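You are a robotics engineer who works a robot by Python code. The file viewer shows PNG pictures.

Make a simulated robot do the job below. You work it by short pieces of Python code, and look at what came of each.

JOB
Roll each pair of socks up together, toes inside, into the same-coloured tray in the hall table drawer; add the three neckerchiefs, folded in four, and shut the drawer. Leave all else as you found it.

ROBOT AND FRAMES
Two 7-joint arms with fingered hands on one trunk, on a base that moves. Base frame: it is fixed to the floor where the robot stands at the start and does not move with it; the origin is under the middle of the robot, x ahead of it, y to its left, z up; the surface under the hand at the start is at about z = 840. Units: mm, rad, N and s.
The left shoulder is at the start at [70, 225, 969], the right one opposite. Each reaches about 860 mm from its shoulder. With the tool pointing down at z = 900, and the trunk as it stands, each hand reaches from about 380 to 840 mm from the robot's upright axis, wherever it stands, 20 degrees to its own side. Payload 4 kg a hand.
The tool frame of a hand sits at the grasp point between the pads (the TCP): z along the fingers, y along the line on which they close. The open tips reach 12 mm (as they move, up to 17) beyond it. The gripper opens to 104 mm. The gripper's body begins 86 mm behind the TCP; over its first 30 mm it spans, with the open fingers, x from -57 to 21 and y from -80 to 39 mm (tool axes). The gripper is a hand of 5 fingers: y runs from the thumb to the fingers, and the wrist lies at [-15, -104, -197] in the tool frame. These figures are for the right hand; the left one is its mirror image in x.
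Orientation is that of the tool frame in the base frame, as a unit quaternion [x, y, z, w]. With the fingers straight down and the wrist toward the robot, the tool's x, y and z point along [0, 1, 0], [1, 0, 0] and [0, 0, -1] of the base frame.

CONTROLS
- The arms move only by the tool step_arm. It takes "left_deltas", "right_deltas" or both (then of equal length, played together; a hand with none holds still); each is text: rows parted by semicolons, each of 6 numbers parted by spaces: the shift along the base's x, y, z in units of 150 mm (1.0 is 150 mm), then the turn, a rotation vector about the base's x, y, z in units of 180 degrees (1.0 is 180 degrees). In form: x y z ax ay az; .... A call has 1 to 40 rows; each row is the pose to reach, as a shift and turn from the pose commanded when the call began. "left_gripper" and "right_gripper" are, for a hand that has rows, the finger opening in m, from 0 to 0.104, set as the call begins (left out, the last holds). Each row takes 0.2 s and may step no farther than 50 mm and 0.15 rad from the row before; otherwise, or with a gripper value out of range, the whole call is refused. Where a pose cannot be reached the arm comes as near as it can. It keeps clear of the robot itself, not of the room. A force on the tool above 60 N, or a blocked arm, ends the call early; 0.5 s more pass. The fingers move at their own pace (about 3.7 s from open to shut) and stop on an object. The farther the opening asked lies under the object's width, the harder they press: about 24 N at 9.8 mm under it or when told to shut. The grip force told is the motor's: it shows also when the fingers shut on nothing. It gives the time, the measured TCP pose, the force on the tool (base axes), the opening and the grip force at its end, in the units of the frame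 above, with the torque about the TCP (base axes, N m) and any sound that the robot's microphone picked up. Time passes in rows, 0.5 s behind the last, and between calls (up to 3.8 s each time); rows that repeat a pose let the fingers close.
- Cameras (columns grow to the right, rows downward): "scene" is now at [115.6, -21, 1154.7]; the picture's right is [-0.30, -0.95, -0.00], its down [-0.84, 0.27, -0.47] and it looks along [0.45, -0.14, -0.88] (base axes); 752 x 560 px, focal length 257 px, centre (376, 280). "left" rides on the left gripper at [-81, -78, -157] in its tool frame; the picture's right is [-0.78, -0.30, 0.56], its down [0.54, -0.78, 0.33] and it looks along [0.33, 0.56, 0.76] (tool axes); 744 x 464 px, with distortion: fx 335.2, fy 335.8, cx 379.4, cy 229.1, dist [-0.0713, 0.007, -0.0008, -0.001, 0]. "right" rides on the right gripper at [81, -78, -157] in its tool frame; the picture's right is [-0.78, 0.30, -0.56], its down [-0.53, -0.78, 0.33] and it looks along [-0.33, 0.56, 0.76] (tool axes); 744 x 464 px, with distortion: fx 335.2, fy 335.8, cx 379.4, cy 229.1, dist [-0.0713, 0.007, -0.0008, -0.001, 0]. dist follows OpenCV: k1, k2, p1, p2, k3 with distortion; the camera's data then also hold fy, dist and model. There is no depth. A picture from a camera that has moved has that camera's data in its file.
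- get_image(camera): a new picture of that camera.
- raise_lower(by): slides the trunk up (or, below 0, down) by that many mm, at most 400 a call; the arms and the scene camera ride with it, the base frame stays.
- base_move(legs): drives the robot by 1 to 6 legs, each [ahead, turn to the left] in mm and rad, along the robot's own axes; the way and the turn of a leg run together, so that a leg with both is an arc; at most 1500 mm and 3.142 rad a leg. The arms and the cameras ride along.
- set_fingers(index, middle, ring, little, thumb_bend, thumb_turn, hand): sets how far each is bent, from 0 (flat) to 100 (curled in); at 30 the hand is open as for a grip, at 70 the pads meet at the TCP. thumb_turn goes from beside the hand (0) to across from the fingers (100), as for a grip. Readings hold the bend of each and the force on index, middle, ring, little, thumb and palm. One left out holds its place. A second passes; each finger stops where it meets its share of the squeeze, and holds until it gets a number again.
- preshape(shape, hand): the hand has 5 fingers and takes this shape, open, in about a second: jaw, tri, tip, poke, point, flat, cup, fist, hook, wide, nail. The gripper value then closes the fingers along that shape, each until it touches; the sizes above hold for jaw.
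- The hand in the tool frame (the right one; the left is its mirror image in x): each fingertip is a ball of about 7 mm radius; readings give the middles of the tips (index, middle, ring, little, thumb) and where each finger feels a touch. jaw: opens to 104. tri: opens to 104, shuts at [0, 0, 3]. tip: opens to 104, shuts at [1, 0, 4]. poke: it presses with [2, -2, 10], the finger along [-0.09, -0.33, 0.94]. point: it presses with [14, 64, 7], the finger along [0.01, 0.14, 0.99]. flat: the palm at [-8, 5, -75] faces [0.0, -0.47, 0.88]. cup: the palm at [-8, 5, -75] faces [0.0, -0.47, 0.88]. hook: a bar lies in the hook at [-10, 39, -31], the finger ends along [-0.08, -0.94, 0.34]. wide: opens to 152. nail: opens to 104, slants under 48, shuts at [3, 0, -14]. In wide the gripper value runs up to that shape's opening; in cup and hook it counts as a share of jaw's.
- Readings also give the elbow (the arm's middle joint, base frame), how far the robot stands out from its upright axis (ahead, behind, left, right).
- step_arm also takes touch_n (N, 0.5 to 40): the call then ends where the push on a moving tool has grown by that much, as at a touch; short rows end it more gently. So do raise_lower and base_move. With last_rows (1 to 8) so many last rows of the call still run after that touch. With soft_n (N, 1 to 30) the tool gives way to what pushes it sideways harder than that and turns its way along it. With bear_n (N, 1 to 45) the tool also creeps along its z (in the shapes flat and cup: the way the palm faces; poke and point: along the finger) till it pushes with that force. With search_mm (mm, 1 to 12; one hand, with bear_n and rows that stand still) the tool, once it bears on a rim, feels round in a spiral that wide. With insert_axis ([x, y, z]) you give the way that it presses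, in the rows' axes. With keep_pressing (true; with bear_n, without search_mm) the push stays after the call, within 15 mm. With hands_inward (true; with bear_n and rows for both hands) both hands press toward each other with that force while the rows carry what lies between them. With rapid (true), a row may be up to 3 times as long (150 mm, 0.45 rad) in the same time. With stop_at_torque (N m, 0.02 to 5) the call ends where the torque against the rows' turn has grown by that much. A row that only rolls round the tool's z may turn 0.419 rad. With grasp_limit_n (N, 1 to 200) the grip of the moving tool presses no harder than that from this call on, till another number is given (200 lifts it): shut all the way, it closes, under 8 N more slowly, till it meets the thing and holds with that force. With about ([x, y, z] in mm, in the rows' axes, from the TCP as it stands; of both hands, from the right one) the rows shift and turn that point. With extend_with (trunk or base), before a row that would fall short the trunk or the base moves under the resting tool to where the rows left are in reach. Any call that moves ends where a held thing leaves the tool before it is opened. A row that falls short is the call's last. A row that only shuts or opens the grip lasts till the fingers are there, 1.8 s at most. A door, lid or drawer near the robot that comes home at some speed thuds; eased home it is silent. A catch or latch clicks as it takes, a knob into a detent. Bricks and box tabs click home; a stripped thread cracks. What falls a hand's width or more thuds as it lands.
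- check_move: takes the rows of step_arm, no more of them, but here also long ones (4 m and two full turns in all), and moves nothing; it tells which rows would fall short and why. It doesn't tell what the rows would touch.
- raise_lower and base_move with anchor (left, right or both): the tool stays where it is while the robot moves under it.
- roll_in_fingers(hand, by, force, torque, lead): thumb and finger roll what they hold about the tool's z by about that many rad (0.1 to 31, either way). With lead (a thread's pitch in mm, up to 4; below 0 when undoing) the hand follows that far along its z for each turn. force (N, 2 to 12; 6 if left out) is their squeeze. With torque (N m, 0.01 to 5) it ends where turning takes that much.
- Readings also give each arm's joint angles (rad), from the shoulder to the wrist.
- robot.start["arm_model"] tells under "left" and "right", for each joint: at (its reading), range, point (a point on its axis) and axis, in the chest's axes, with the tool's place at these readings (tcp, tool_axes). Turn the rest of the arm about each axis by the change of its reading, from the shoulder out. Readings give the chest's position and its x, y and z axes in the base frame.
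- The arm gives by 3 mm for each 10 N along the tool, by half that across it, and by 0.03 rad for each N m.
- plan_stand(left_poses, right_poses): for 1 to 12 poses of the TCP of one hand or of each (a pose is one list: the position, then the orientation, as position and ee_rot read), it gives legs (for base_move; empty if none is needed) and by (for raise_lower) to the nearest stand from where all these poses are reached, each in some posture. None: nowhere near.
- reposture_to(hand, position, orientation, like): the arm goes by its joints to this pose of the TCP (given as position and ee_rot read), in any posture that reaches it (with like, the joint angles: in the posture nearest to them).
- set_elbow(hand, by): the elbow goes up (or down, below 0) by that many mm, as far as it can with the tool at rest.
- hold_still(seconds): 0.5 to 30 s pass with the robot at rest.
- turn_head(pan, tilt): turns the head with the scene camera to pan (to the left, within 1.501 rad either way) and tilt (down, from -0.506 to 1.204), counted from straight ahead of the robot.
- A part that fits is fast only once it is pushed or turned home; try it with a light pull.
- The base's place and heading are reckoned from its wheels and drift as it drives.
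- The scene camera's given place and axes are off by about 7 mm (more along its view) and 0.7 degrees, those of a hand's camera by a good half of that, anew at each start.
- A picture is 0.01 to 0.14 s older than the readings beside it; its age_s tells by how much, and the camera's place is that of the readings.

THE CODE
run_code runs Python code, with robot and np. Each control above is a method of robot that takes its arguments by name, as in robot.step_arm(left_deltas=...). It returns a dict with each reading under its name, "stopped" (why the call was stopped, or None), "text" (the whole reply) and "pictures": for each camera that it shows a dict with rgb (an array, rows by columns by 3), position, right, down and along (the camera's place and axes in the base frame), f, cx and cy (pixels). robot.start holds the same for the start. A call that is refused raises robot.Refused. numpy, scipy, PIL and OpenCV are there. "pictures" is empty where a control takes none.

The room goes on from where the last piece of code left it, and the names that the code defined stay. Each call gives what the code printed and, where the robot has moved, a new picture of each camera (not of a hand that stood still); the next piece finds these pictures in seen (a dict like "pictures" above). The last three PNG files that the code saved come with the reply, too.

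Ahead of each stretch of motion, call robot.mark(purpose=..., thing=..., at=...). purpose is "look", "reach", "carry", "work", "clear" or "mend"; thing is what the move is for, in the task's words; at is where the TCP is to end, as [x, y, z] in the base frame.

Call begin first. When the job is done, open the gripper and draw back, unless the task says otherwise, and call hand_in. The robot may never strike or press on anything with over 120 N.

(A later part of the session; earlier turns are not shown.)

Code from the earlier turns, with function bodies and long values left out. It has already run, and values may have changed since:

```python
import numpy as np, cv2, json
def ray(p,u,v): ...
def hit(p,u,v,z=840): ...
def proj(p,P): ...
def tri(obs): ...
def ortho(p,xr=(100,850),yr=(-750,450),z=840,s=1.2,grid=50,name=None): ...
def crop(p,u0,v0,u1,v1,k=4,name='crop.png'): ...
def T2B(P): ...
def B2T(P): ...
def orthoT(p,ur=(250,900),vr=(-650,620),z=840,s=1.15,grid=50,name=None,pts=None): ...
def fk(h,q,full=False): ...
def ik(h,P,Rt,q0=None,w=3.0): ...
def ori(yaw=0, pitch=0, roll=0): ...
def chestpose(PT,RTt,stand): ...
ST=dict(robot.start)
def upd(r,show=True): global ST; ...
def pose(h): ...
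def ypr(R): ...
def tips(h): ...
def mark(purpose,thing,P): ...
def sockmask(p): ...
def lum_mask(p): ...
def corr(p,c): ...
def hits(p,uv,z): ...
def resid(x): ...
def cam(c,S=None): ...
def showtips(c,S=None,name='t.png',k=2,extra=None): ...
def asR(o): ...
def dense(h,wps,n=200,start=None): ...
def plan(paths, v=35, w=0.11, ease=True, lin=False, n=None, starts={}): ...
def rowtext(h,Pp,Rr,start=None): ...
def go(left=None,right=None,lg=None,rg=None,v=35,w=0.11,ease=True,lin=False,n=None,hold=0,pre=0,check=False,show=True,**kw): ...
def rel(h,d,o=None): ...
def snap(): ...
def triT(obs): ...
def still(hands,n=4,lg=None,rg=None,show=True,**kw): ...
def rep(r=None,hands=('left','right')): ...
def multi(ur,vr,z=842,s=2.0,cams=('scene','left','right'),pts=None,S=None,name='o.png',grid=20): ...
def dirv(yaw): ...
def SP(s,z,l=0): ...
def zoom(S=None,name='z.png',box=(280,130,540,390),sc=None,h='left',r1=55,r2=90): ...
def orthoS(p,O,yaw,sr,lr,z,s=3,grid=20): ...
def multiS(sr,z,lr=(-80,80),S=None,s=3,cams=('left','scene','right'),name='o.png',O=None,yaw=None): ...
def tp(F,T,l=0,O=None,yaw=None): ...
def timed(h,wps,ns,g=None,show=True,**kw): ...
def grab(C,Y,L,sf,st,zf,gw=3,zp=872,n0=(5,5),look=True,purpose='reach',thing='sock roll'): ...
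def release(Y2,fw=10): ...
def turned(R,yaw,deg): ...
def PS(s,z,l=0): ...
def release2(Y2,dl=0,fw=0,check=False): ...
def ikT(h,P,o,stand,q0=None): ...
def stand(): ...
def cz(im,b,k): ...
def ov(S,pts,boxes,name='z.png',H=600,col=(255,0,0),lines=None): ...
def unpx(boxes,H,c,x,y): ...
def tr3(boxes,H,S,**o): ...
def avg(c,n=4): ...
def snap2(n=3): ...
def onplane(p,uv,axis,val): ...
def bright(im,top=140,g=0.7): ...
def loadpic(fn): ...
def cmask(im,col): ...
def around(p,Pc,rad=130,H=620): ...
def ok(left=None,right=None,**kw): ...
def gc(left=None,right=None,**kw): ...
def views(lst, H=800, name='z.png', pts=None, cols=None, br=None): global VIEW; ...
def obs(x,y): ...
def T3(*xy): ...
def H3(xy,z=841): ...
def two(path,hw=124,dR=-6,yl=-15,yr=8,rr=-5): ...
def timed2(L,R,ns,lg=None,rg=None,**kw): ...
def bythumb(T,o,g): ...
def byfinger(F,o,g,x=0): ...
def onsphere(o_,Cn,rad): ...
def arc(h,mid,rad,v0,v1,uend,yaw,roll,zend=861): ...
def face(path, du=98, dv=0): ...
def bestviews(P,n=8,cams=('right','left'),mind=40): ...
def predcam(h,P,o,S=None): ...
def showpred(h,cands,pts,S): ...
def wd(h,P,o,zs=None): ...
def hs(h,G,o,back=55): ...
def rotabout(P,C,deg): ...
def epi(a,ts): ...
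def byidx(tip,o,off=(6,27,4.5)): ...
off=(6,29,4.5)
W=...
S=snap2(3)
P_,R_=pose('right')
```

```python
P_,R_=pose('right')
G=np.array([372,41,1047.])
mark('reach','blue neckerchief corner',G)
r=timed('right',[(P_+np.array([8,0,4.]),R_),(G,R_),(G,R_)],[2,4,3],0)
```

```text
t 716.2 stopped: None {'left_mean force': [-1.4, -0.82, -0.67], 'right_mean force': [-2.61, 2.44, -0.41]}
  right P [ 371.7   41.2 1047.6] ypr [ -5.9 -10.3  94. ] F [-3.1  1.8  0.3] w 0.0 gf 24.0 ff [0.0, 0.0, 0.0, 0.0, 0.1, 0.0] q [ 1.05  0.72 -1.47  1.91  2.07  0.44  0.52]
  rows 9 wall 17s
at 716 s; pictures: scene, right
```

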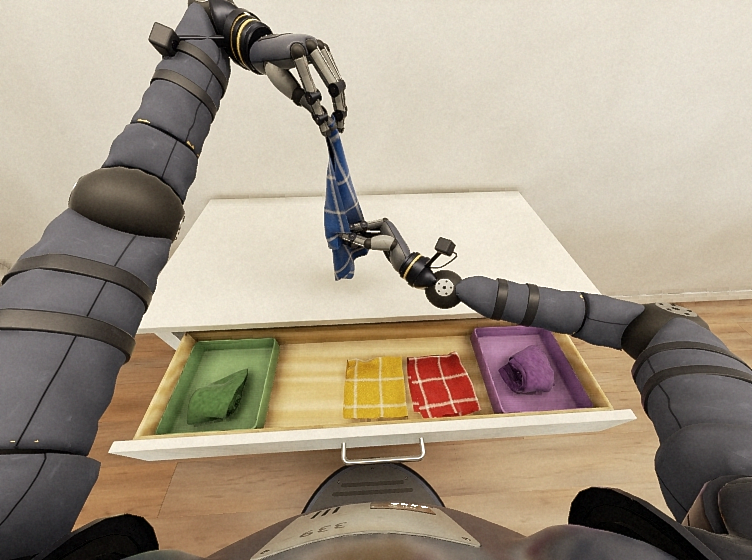

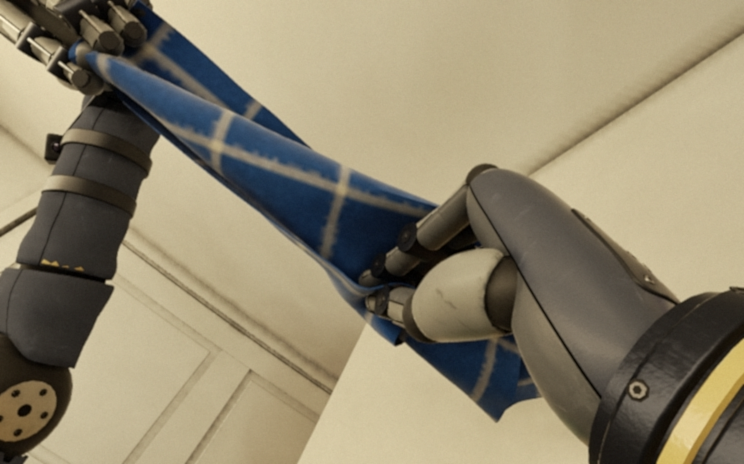

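```python
S=snap2(3)
views([(S['scene'],(368,38,1045),85),(S['right'],(368,38,1045),85)],H=950,br=215)
print(tips('right').round(1))
print({k:v for k,v in ST.items() if ('grip' in k or 'touch' in k or 'bend' in k or 'opening' in k)})
```

```text
[[ 372.3   44.5 1055.3]
 [ 376.9   46.1 1037.1]
 [ 377.    42.6 1020. ]
 [ 380.3   31.8 1004.8]
 [ 366.4   45.1 1044.2]]
{'left_grip_force': 24.3, 'left_bend': [71.0, 67.0, 72.0, 72.0, 70.0, 100.0], 'right_grip_force': 24.0, 'right_bend': [70.0, 71.0, 72.0, 72.0, 70.0, 100.0], 'left_touch': [None, None, None, None, [-4.2, -29.5, 12.1]], 'right_touch': [None, None, None, None, [2.1, -14.1, 10.6]]}
at 718 s; pictures: z.png
```

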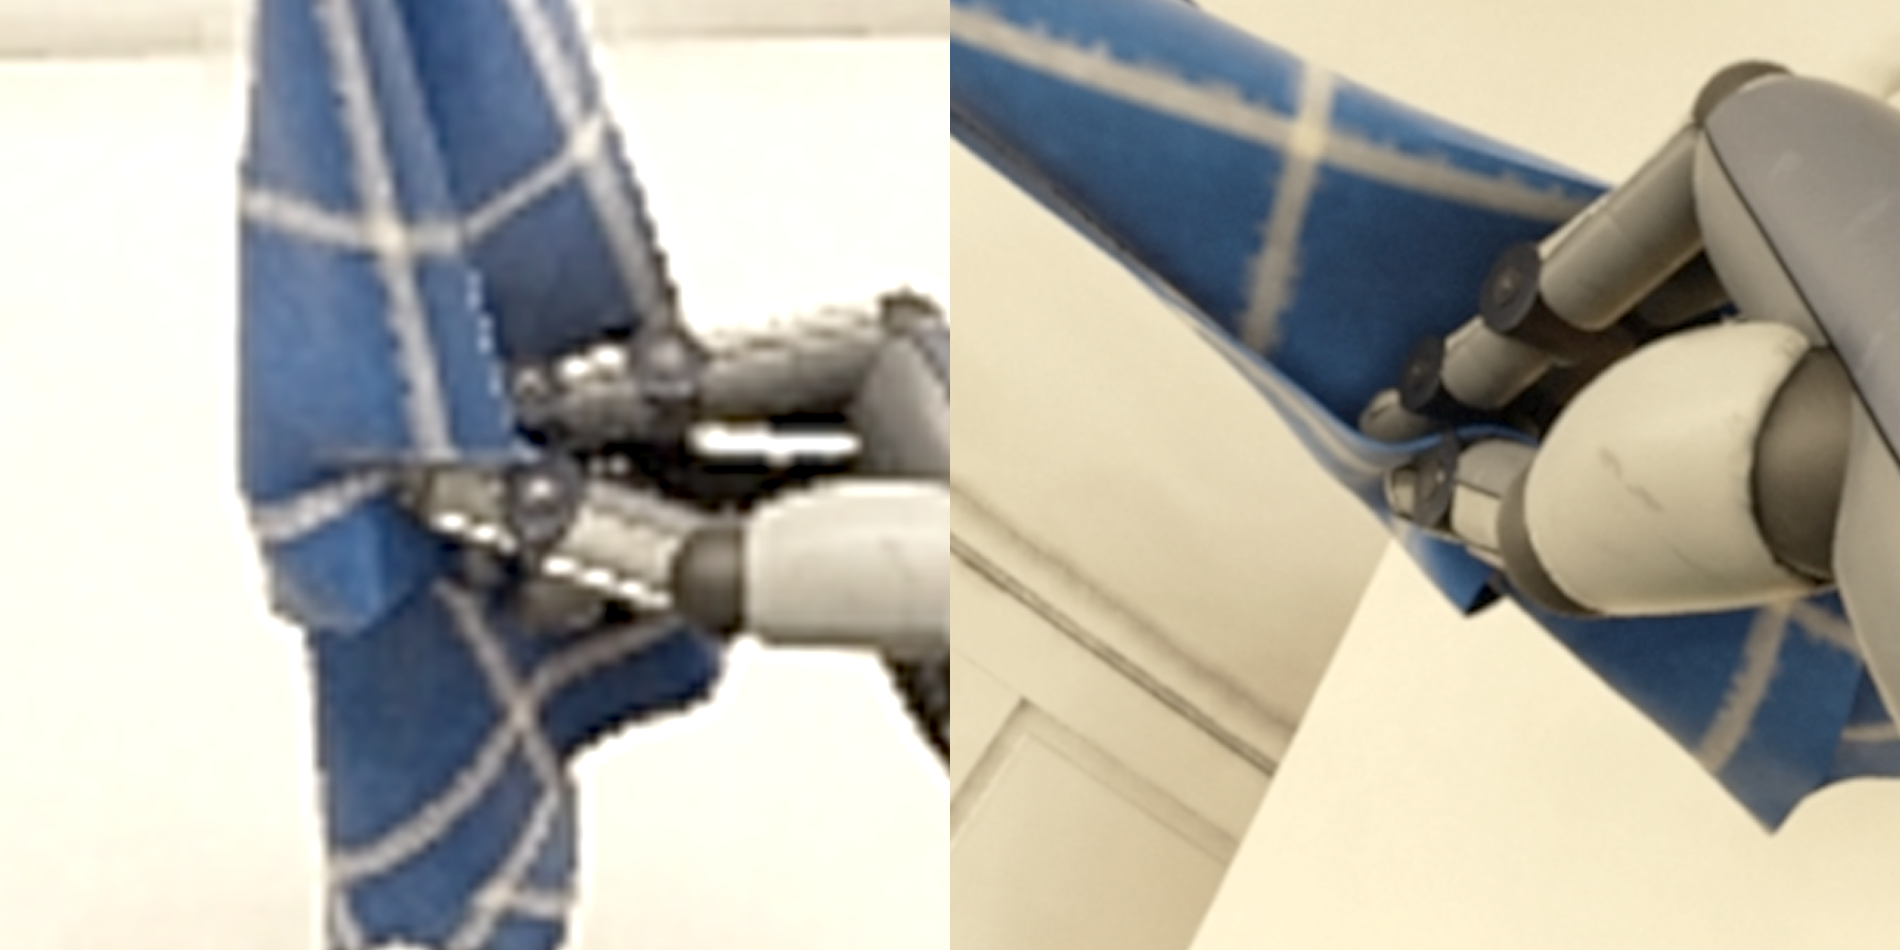

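```python
L=[((362,58,1236),ori(-85,-32,0)),((356,72,1230),ori(-50,-26,0)),((346,86,1212),ori(-26,-18,0)),((332,92,1178),ori(-14,-9,0)),((322,92,1152),ori(-10,-4,0))]
R=[((358,24,1052),ori(-3,-8,85)),((350,-22,1068),ori(0,-7,62)),((342,-72,1112),ori(3,-6,34)),((330,-92,1146),ori(6,-5,10)),((322,-96,1148),ori(6,-4,0))]
print([round(float(np.linalg.norm(np.array(a[0])-np.array(b[0])))) for a,b in zip(L,R)])
if ok(L,R,v=20,w=0.11):
    mark('work','blue neckerchief',(322,-96,1148))
    r=go(L,R,v=20,w=0.11)
```

```text
[187, 187, 187, 187, 188]
CHECK: right hand would fall short: row 15, 16, 17, 18, 19, 20, 21, 22, 23, 24 (row 15: joint 3, 5 at its end (1 is at the shoulder); short by 4.0 mm and 0.035 rad; another posture of the arm reaches the last pose; with extend_with the robot looks for a place from which the rows are in reach)
at 718 s; pictures: scene
```

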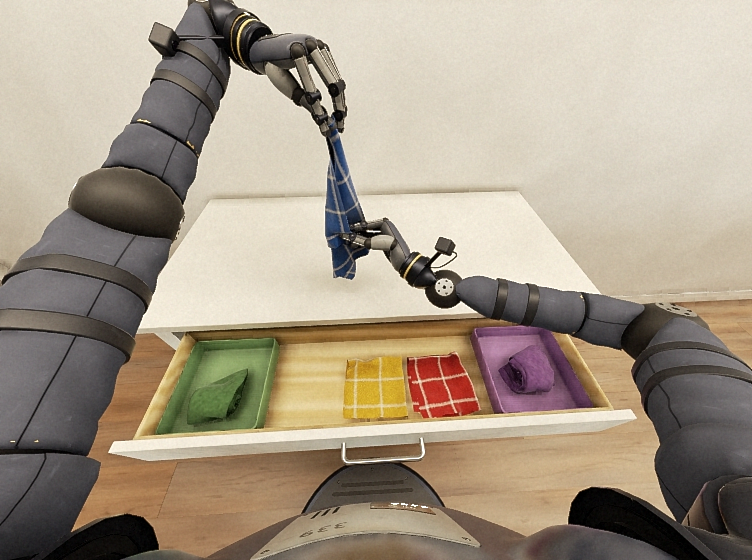

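```python
S=snap2(3)
views([(S['scene'],(325,15,1040),240),(S['left'],(325,60,1100),150),(S['right'],(325,-40,1100),150)],H=650,br=215)
print(ST['left_grip_force'],ST['right_grip_force'])
```

```text
24.3 24.0
at 718 s; pictures: z.png
```

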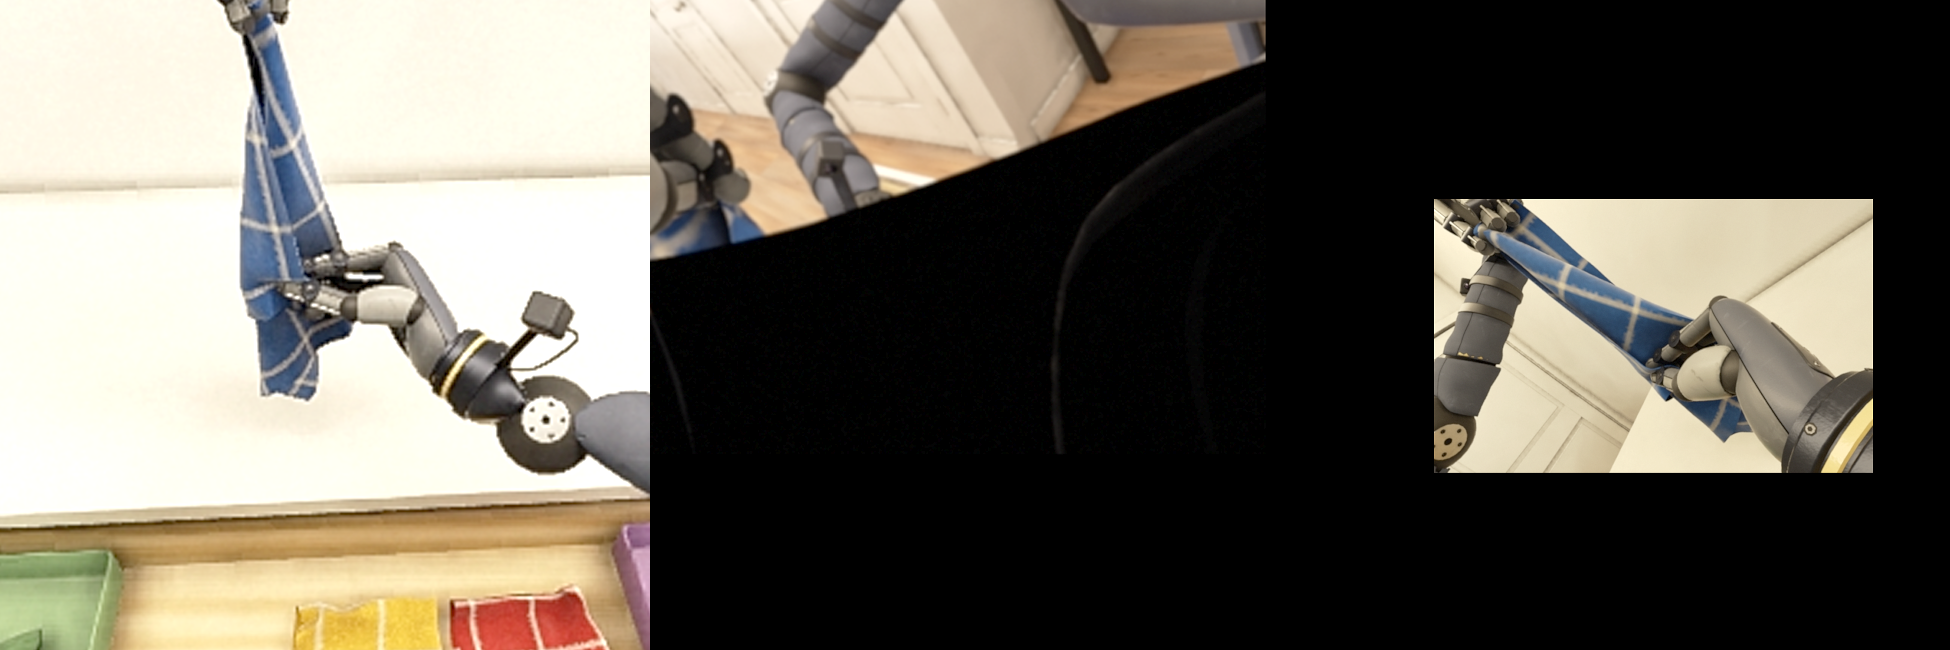

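```python
P_,R_=pose('right')
el=B2T(np.array(ST['right_elbow'],float));wr=P_+R_@np.array([-15,-104,-197.])
f=(wr-el)/np.linalg.norm(wr-el);h=R_@np.array([0,.601,.799])
print('elbow',el.round(),'wrist',wr.round(),'f',f.round(2),'h',h.round(2),np.degrees(np.arccos(f@h)))
from scipy.spatial.transform import Rotation as Rot_
ax=np.cross(h,f);ax/=np.linalg.norm(ax)
for a in (15,25,35,50):
    print(a,np.round(ypr(Rot_.from_rotvec(ax*np.radians(a)).as_matrix()@R_)))
L=[((362,58,1236),ori(-85,-32,0)),((356,72,1230),ori(-50,-26,0)),((346,86,1212),ori(-26,-18,0)),((332,92,1178),ori(-14,-9,0)),((322,92,1152),ori(-10,-4,0))]
RP=[(358,24,1052),(350,-22,1068),(342,-72,1112),(330,-92,1146),(322,-96,1148)]
for os in [[(20,-10,94),(30,-8,70),(22,-6,38),(10,-5,10),(6,-4,0)],[(22,-5,88),(30,-5,64),(22,-6,36),(10,-5,10),(6,-4,0)],[(22,-15,100),(34,-12,75),(25,-8,40),(10,-5,10),(6,-4,0)]]:
    R=[(p,ori(*o)) for p,o in zip(RP,os)]
    print(os,ok(L,R,v=20,w=0.11))
```

```text
elbow [ 124. -422. 1040.] wrist [ 255. -143. 1001.] f [ 0.42  0.9  -0.13] h [0.66 0.73 0.16] 23.53941094134341
15 [ 6. -5. 85.]
25 [13.  0. 80.]
35 [20.  5. 75.]
50 [30. 14. 69.]
[(20, -10, 94), (30, -8, 70), (22, -6, 38), (10, -5, 10), (6, -4, 0)] True
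[(22, -5, 88), (30, -5, 64), (22, -6, 36), (10, -5, 10), (6, -4, 0)] True
[(22, -15, 100), (34, -12, 75), (25, -8, 40), (10, -5, 10), (6, -4, 0)] True
at 718 s; pictures: scene
```

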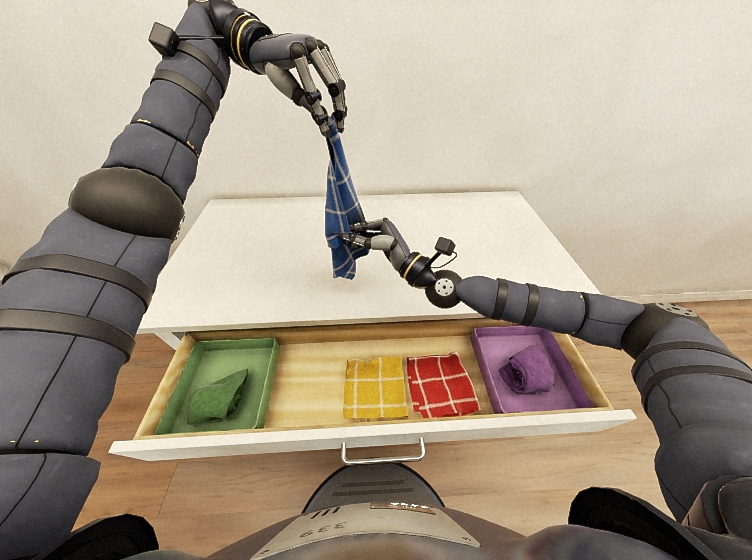

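```python
cands=[[(19,3,77),(26,2,58),(18,-3,34),(10,-4,10),(6,-4,0)],[(22,0,82),(28,-2,61),(20,-5,35),(10,-5,10),(6,-4,0)],[(22,-5,88),(30,-5,64),(22,-6,36),(10,-5,10),(6,-4,0)]]
for os in cands:
    R=[(p,ori(*o)) for p,o in zip(RP,os)]
    if ok(L,R,v=20,w=0.11):
        print(os)
        mark('work','blue neckerchief',(322,-96,1148))
        r=go(L,R,v=20,w=0.11)
        break
```

```text
[(19, 3, 77), (26, 2, 58), (18, -3, 34), (10, -4, 10), (6, -4, 0)]
t 723.1 stopped: None {}
  left P [ 321.5   91.6 1151.6] ypr [-10.   -4.1  -0. ] F [-1.2 -2.4  1.6] w 0.0 gf 23.8 ff [0.1, 0.0, 0.1, 0.0, 0.1, 0.0] q [ 1.72  0.63 -1.14  2.03  1.23 -1.72  1.14]
  right P [ 322.9  -95.9 1147.9] ypr [ 5.8 -4.1  0.1] F [-2.4  2.6 -1.1] w 0.0 gf 24.3 ff [0.0, 0.1, 0.0, 0.0, 0.1, 0.0] q [ 2.1   0.71 -1.61  2.05  1.39 -1.43  1.27]
  rows 24 wall 39s
at 723 s; pictures: scene, right, left
```

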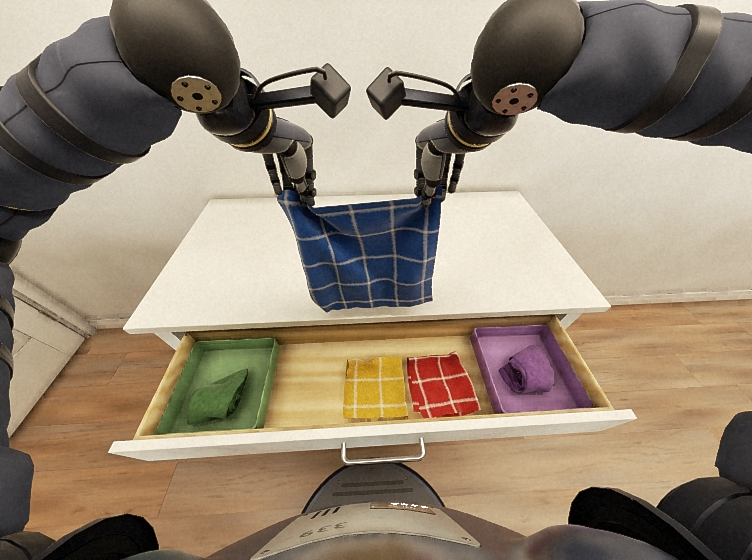

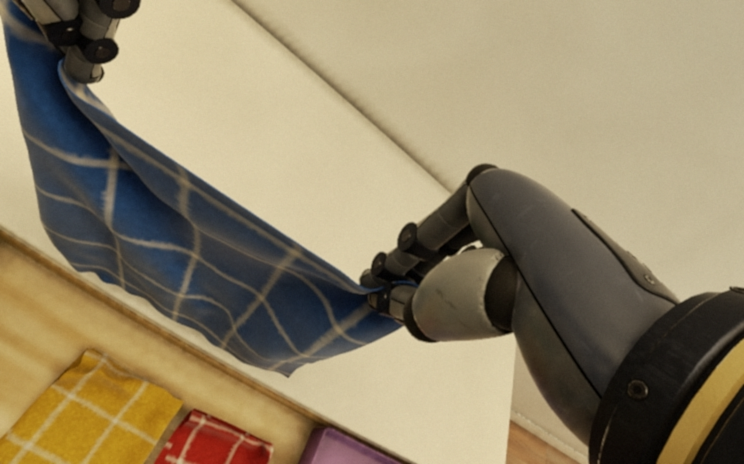

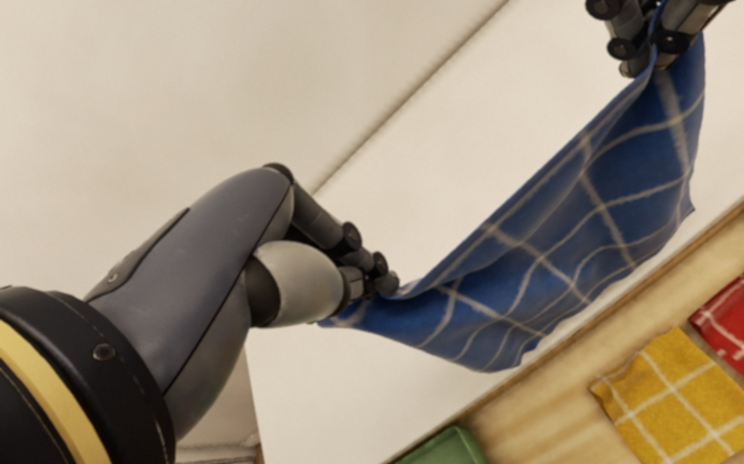

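```python
S=snap2(3)
views([(S['scene'],(325,15,1040),240),(S['left'],(325,60,1090),150),(S['right'],(325,-40,1090),150)],H=650,br=215)
print(ST['left_grip_force'],ST['right_grip_force'])
```

```text
23.8 24.3
at 724 s; pictures: z.png
```

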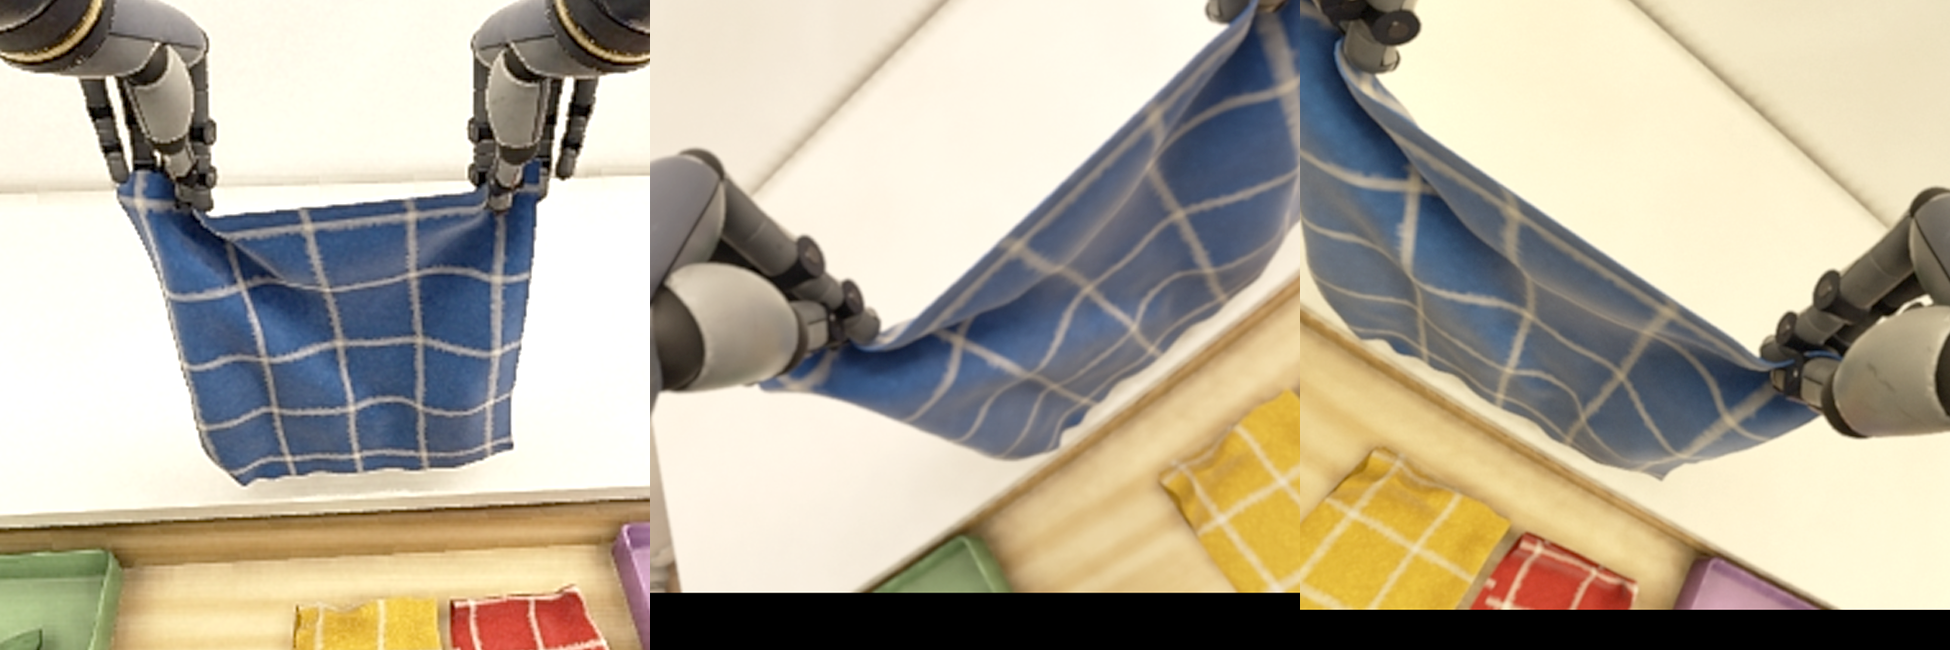

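```python
views([(S['scene'],(325,15,1050),200),(S['left'],(325,60,1060),230)],H=950,br=215)
```

```text
at 724 s; pictures: z.png
```

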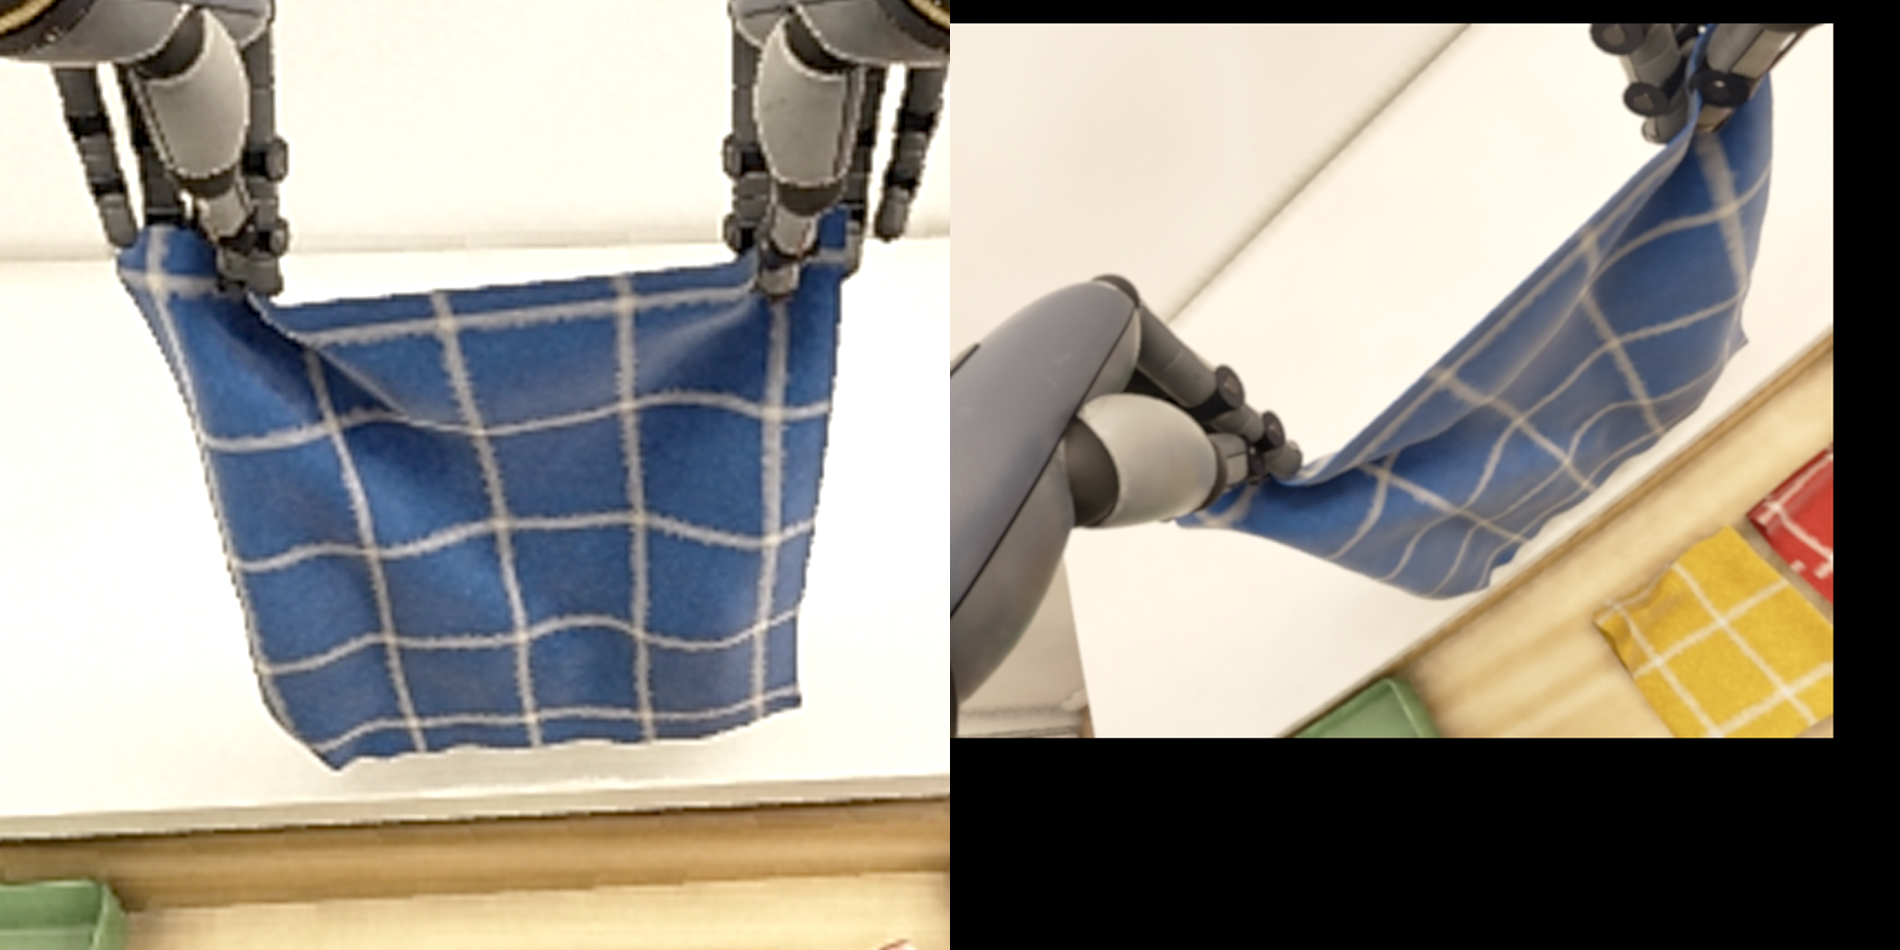

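```python
for nm,a,b in [('c1 top',(627,302),(1595,258)),('c2 top',(447,320),(1440,380)),('c2 row2',(480,433),(1510,418)),('c3 row2',(335,428),(1385,475)),('c1 row2',(630,410),(1590,292)),('c0 row2',(772,412),(1730,205)),('c4 row2',(203,440),(1335,555)),('c4 row3',(243,568),(1388,578)),('c4 row4',(262,672),(1418,595)),('c3 row3',(372,553),(1445,510)),('Qcross',(157,280),(1240,510)),('Qtip',(120,255),(1178,520)),('BR',(800,705),(1748,343)),('bl',(335,770),(1490,587))]:
    p,e=T3(a,b);print(nm,p,e)
print(tips('left').round(1));print(tips('right').round(1))
```

```text
c1 top [ 314.3  -41.9 1136.8] [2.6 2.6]
c2 top [ 321.1   23.  1128.3] [1.9 1.9]
c2 row2 [ 311.5   12.4 1083.1] [1. 1.]
c3 row2 [ 332.5   72.6 1071.6] [1.5 1.5]
c1 row2 [ 338.3  -51.  1071.2] [0.4 0.4]
c0 row2 [ 320.9 -106.8 1082.4] [1.4 1.4]
c4 row2 [ 311.5  115.5 1083.5] [3.1 3.1]
c4 row3 [ 309.8  117.3 1015.1] [0.1 0.1]
c4 row4 [311.2 125.6 942.9] [2.5 2.5]
c3 row3 [ 323.6   66.6 1007.8] [3.3 3.3]
Qcross [ 325.1  119.1 1144. ] [3.9 3.9]
Qtip [ 332.9  136.3 1152.5] [1.3 1.3]
BR [ 329.4 -153.4  873.5] [0.9 0.9]
bl [304.6  98.3 866.4] [0.5 0.5]
[[ 320.4   85.  1148. ]
 [ 328.7  104.  1145.6]
 [ 326.2  119.8 1151.9]
 [ 329.9  132.8 1163.2]
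 [ 328.3   94.  1151. ]]
[[ 324.3  -88.7 1144. ]
 [ 327.8 -106.7 1143.6]
 [ 324.  -123.8 1148.2]
 [ 328.1 -138.7 1159.4]
 [ 320.4  -98.3 1146.2]]
at 724 s; pictures: none, as the robot has not moved
```

```python
L=[((284,108,1141),ori(0,-4,0))];R=[((284,-103,1130),ori(2,-4,0))]
if ok(L,R,v=12):
    mark('work','blue neckerchief',(284,-103,1130))
    r=go(L,R,v=12)
```

```text
t 725.7 stopped: None {}
  left P [ 284.3  104.7 1142. ] ypr [-0.2 -4.3 -0.4] F [ -0.9 -12.3   0.7] w 0.0 gf 23.8 ff [0.1, 0.0, 0.1, 0.0, 0.1, 0.0] q [ 1.83  0.67 -1.25  2.18  1.28 -1.78  1.42]
  right P [ 283.9 -100.1 1130.3] ypr [ 2.2 -4.  -0.1] F [ 1.  11.8 -2.5] w 0.0 gf 24.0 ff [0.1, 0.1, 0.0, 0.0, 0.0, 0.1] q [ 2.12  0.73 -1.61  2.2   1.38 -1.5   1.44]
  rows 6 wall 12s
at 726 s; pictures: scene, right, left
```

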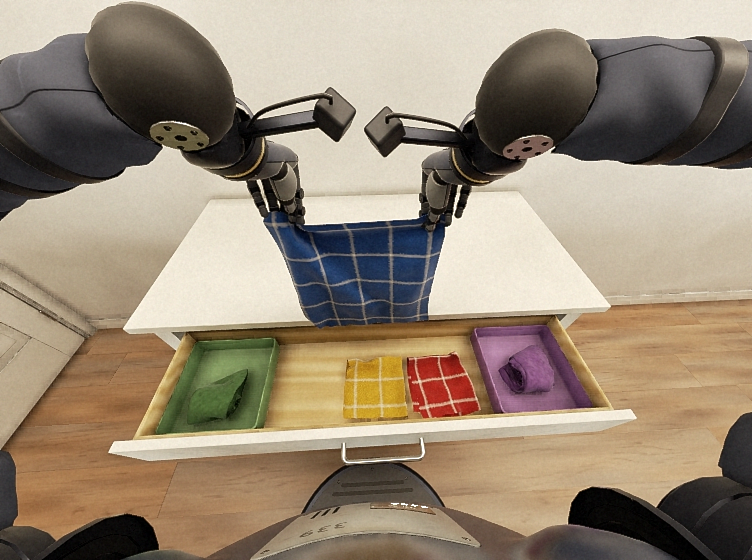

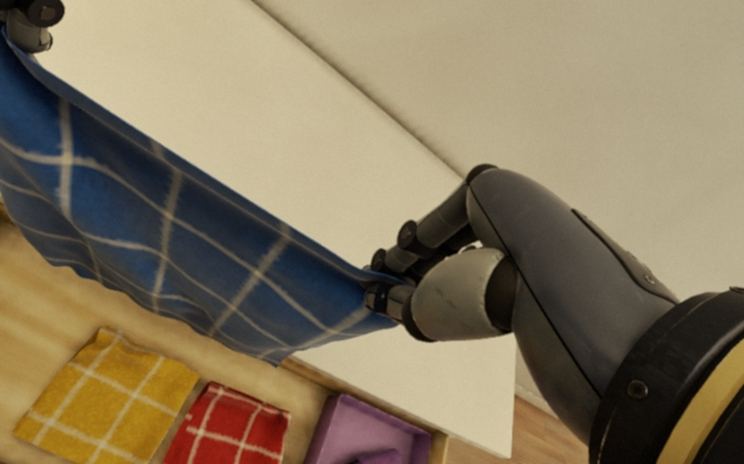

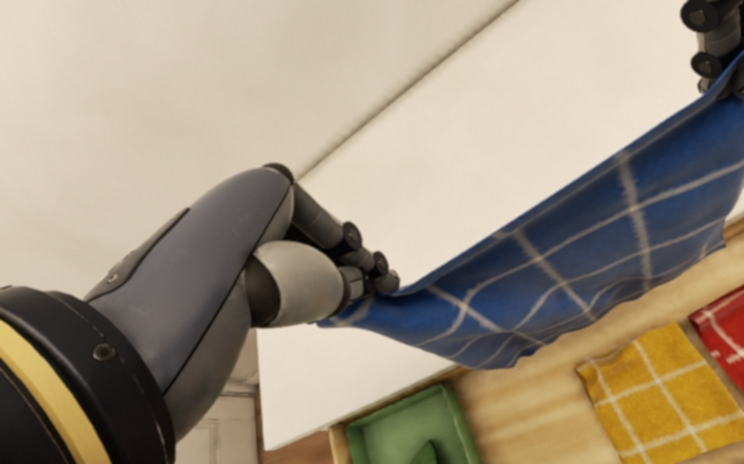

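```python
S=snap2(3)
views([(S['scene'],(285,15,1030),200),(S['left'],(285,60,1040),230)],H=950,br=215)
print(ST['left_grip_force'],ST['right_grip_force'])
```

```text
23.8 24.0
at 727 s; pictures: z.png
```

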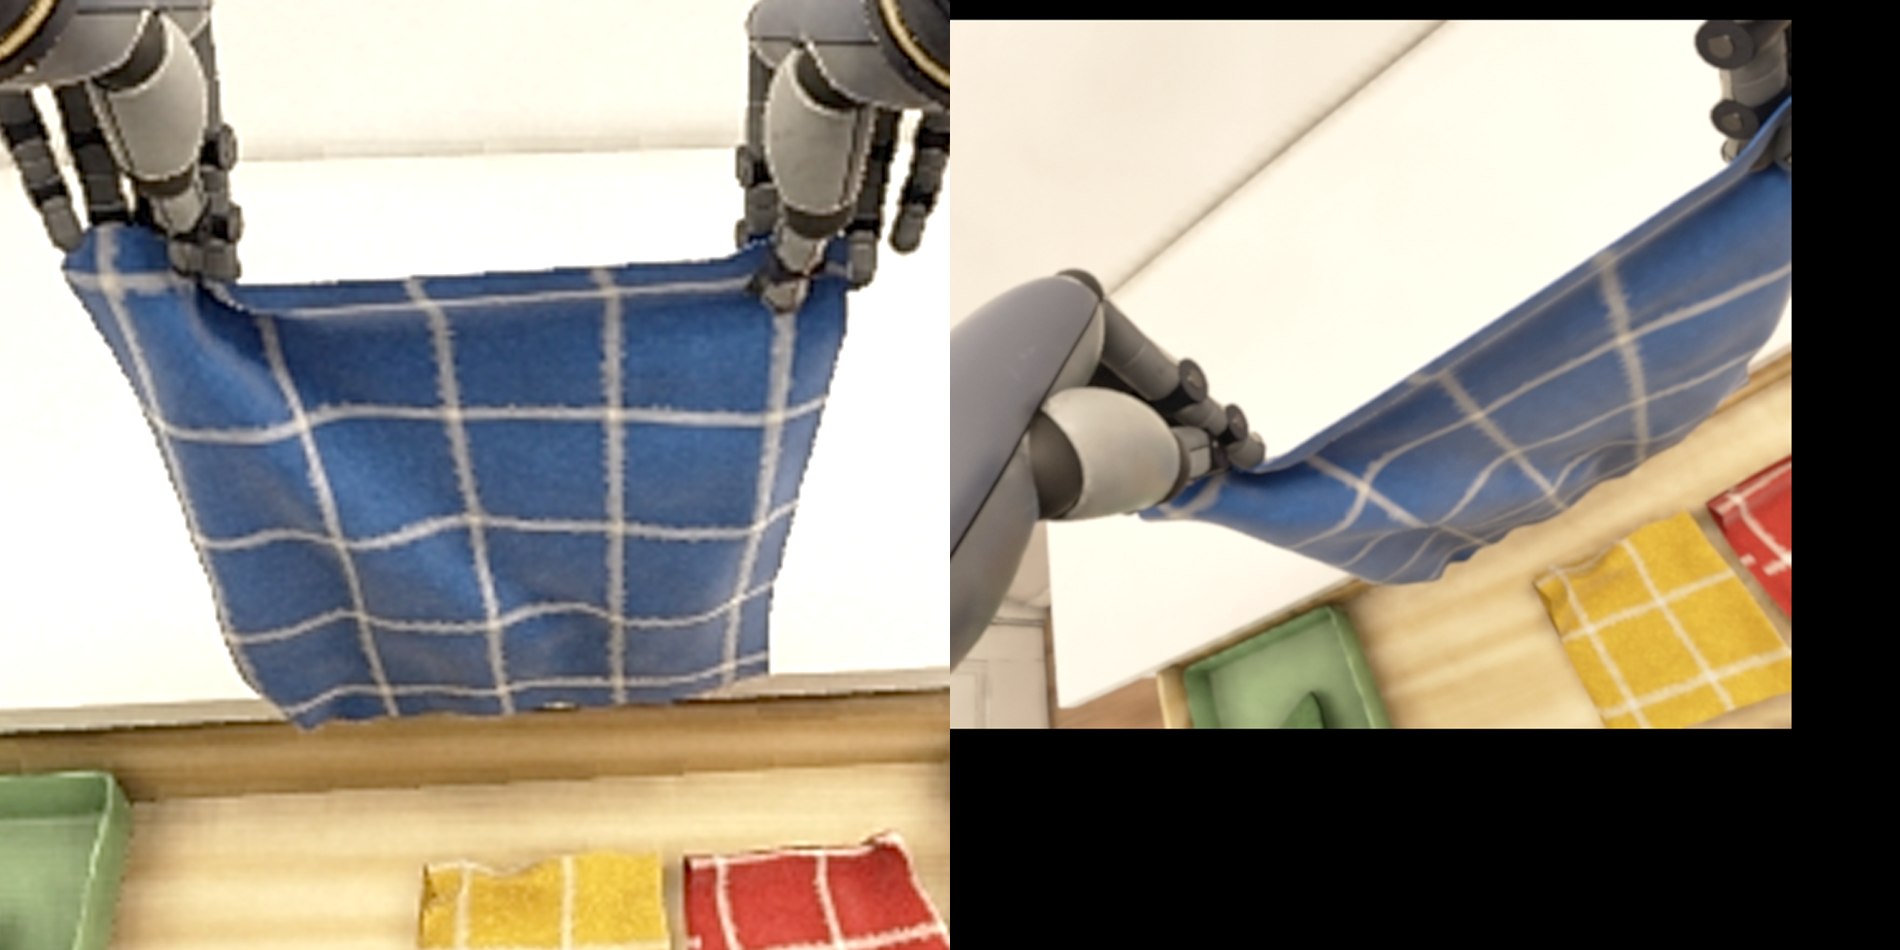

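```python
def lr(path,half=97.5,dz=10):
    L=[((uL,vc+half,z+dz),ori(0,p,0)) for uL,uR,vc,z,p in path]
    R=[((uR,vc-half,z),ori(0,p,0)) for uL,uR,vc,z,p in path]
    return L,R
L,R=lr([(270,266,14,1095,-3),(266,256,26,1035,0),(286,268,22,998,-2),(312,290,2,986,-6),(338,324,-8,972,-9),(366,360,-6,953,-11)],half=96.5)
if ok(L,R,v=20):
    mark('work','blue neckerchief',R[-1][0])
    r=go(L,R,v=20)
```

```text
t 730.2 stopped: None {}
  left P [365.3  92.8 962.2] ypr [  0.5 -10.4   0.4] F [-1.9 -3.4  0.6] w 0.0 gf 24.0 ff [0.0, 0.0, 0.0, 0.0, 0.0, 0.1] q [ 1.47  0.64 -1.56  2.1   0.65 -1.5   1.49]
  right P [ 359.8 -104.8  953. ] ypr [ -0.1 -10.8  -0. ] F [-1.2  6.   0.5] w 0.0 gf 23.8 ff [0.1, 0.0, 0.0, 0.1, 0.1, 0.1] q [ 1.77  0.67 -1.93  2.14  0.7  -1.29  1.7 ]
  rows 15 wall 26s
at 730 s; pictures: scene, right, left
```

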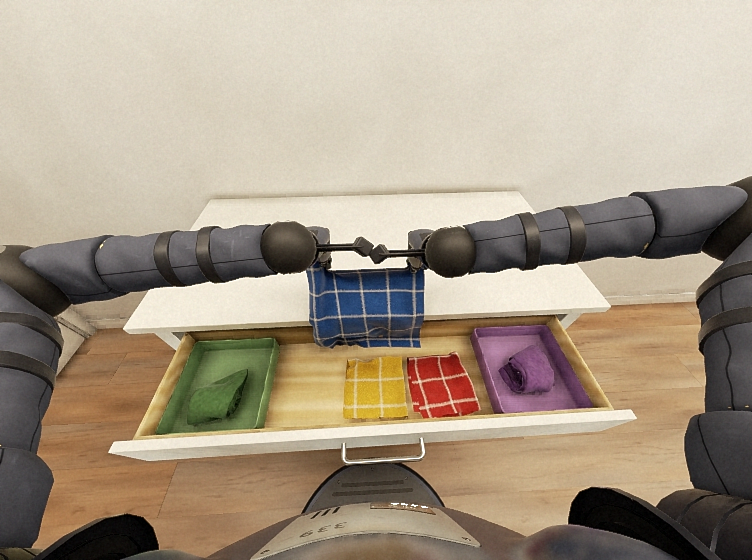

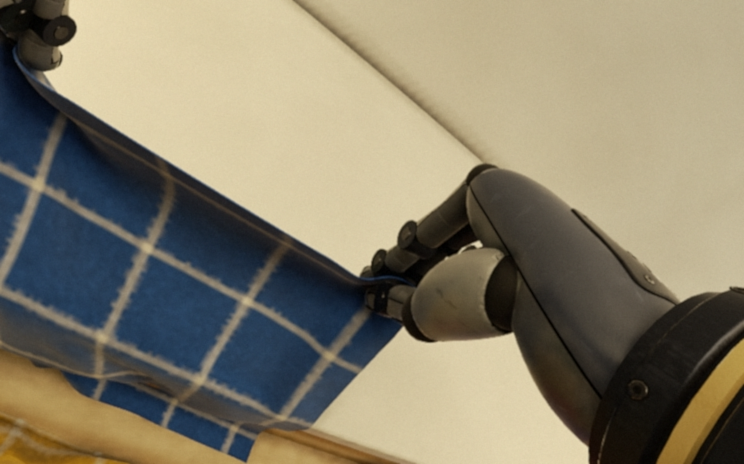

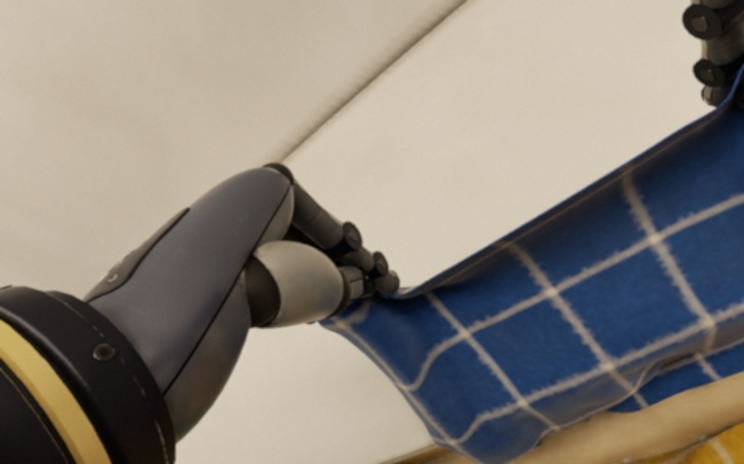

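```python
S=snap2(2)
views([(S['scene'],(315,10,860),200),(S['left'],(315,60,860),200)],H=950,br=215)
print(ST['left_grip_force'],ST['right_grip_force'])
```

```text
24.0 23.8
at 730 s; pictures: z.png
```

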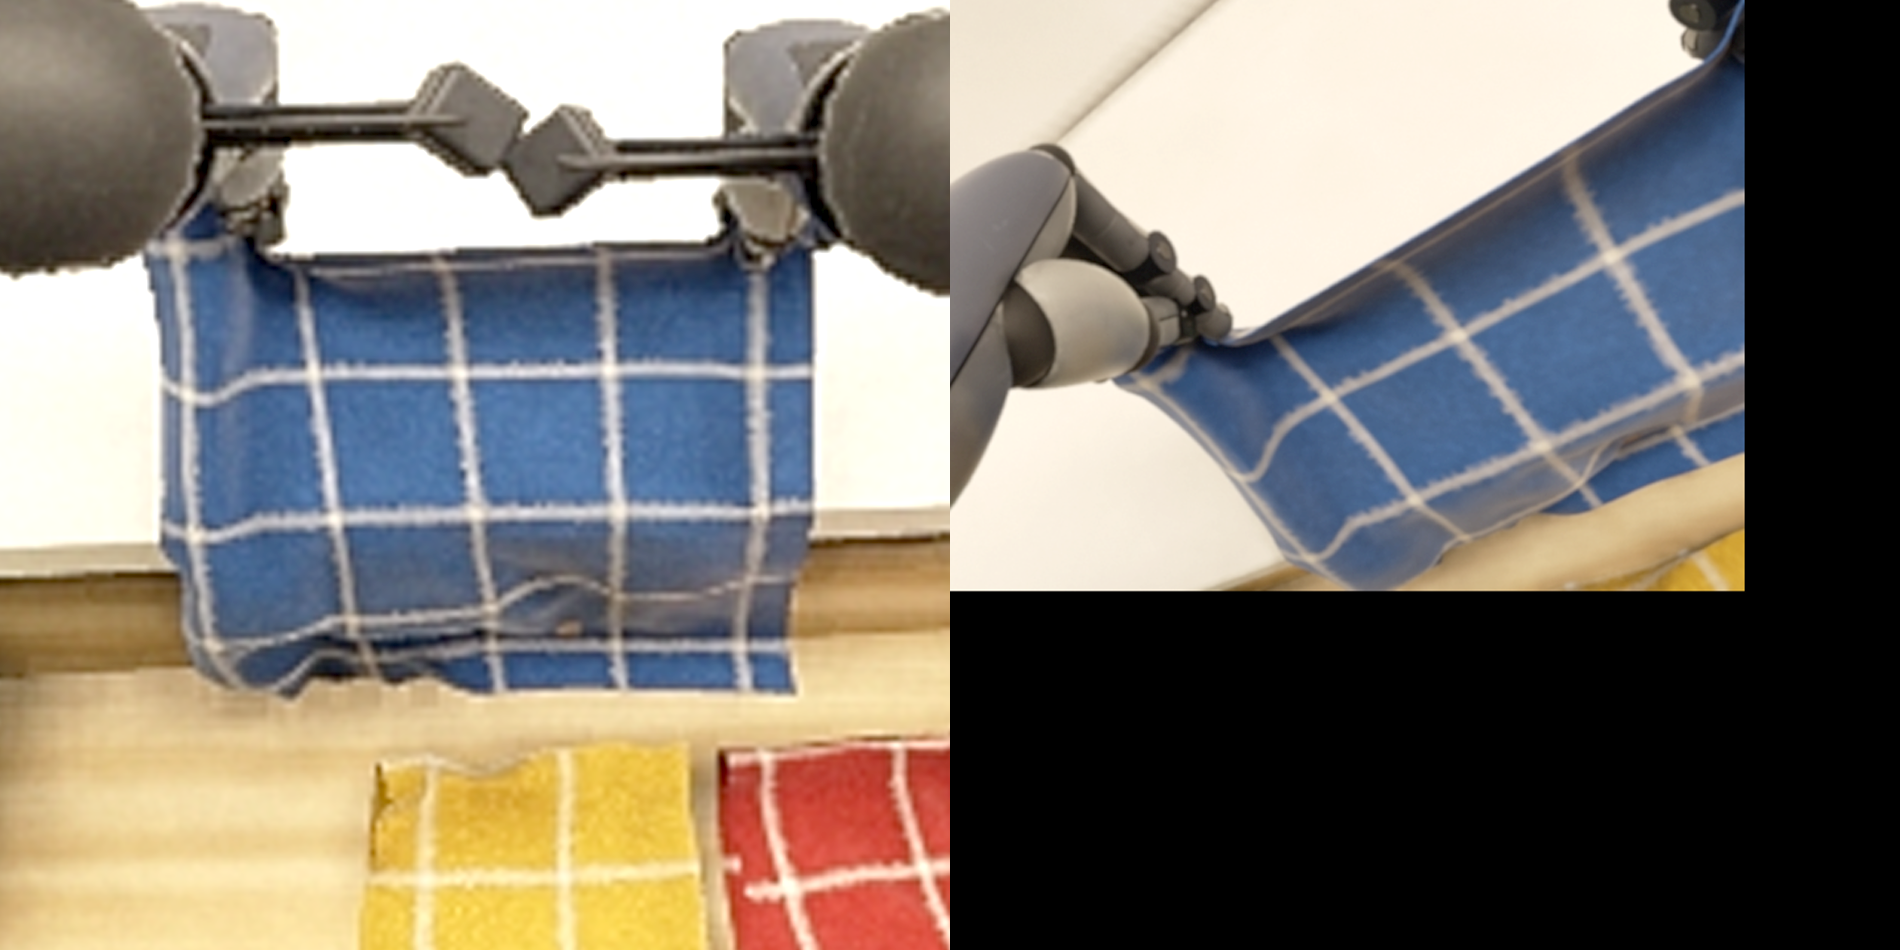

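```python
def lr(path,half=97.5,yl=-5,yr=8):
    L=[((uL,vc+half,zL),ori(yl,p,0)) for uL,uR,vc,zL,zR,p in path]
    R=[((uR,vc-half,zR),ori(yr,p,0)) for uL,uR,vc,zL,zR,p in path]
    return L,R
L,R=lr([(408,400,-12,934,927,-12),(468,458,-16,905,901,-14),(540,530,-16,885,883,-17),(604,594,-14,878,877,-20)],half=97)
if ok(L,R,v=20):
    mark('work','blue neckerchief',R[-1][0])
    r=go(L,R,v=20)
```

```text
t 734.0 stopped: None {}
  left P [603.3  83.  878.2] ypr [ -5.1 -20.1   0. ] F [-1.9 -1.8  0.9] w 0.0 gf 23.9 ff [0.0, 0.0, 0.1, 0.0, 0.0, 0.0] q [ 1.35  0.31 -1.62  1.06  0.51 -0.73  1.2 ]
  right P [ 594.1 -110.6  877.3] ypr [  7.8 -19.9  -0.2] F [-1.8  2.5 -0.9] w 0.0 gf 24.0 ff [0.0, 0.1, 0.0, 0.0, 0.1, 0.0] q [ 1.54  0.38 -1.99  1.15  0.6  -0.56  1.42]
  rows 15 wall 24s
at 734 s; pictures: scene, right, left
```

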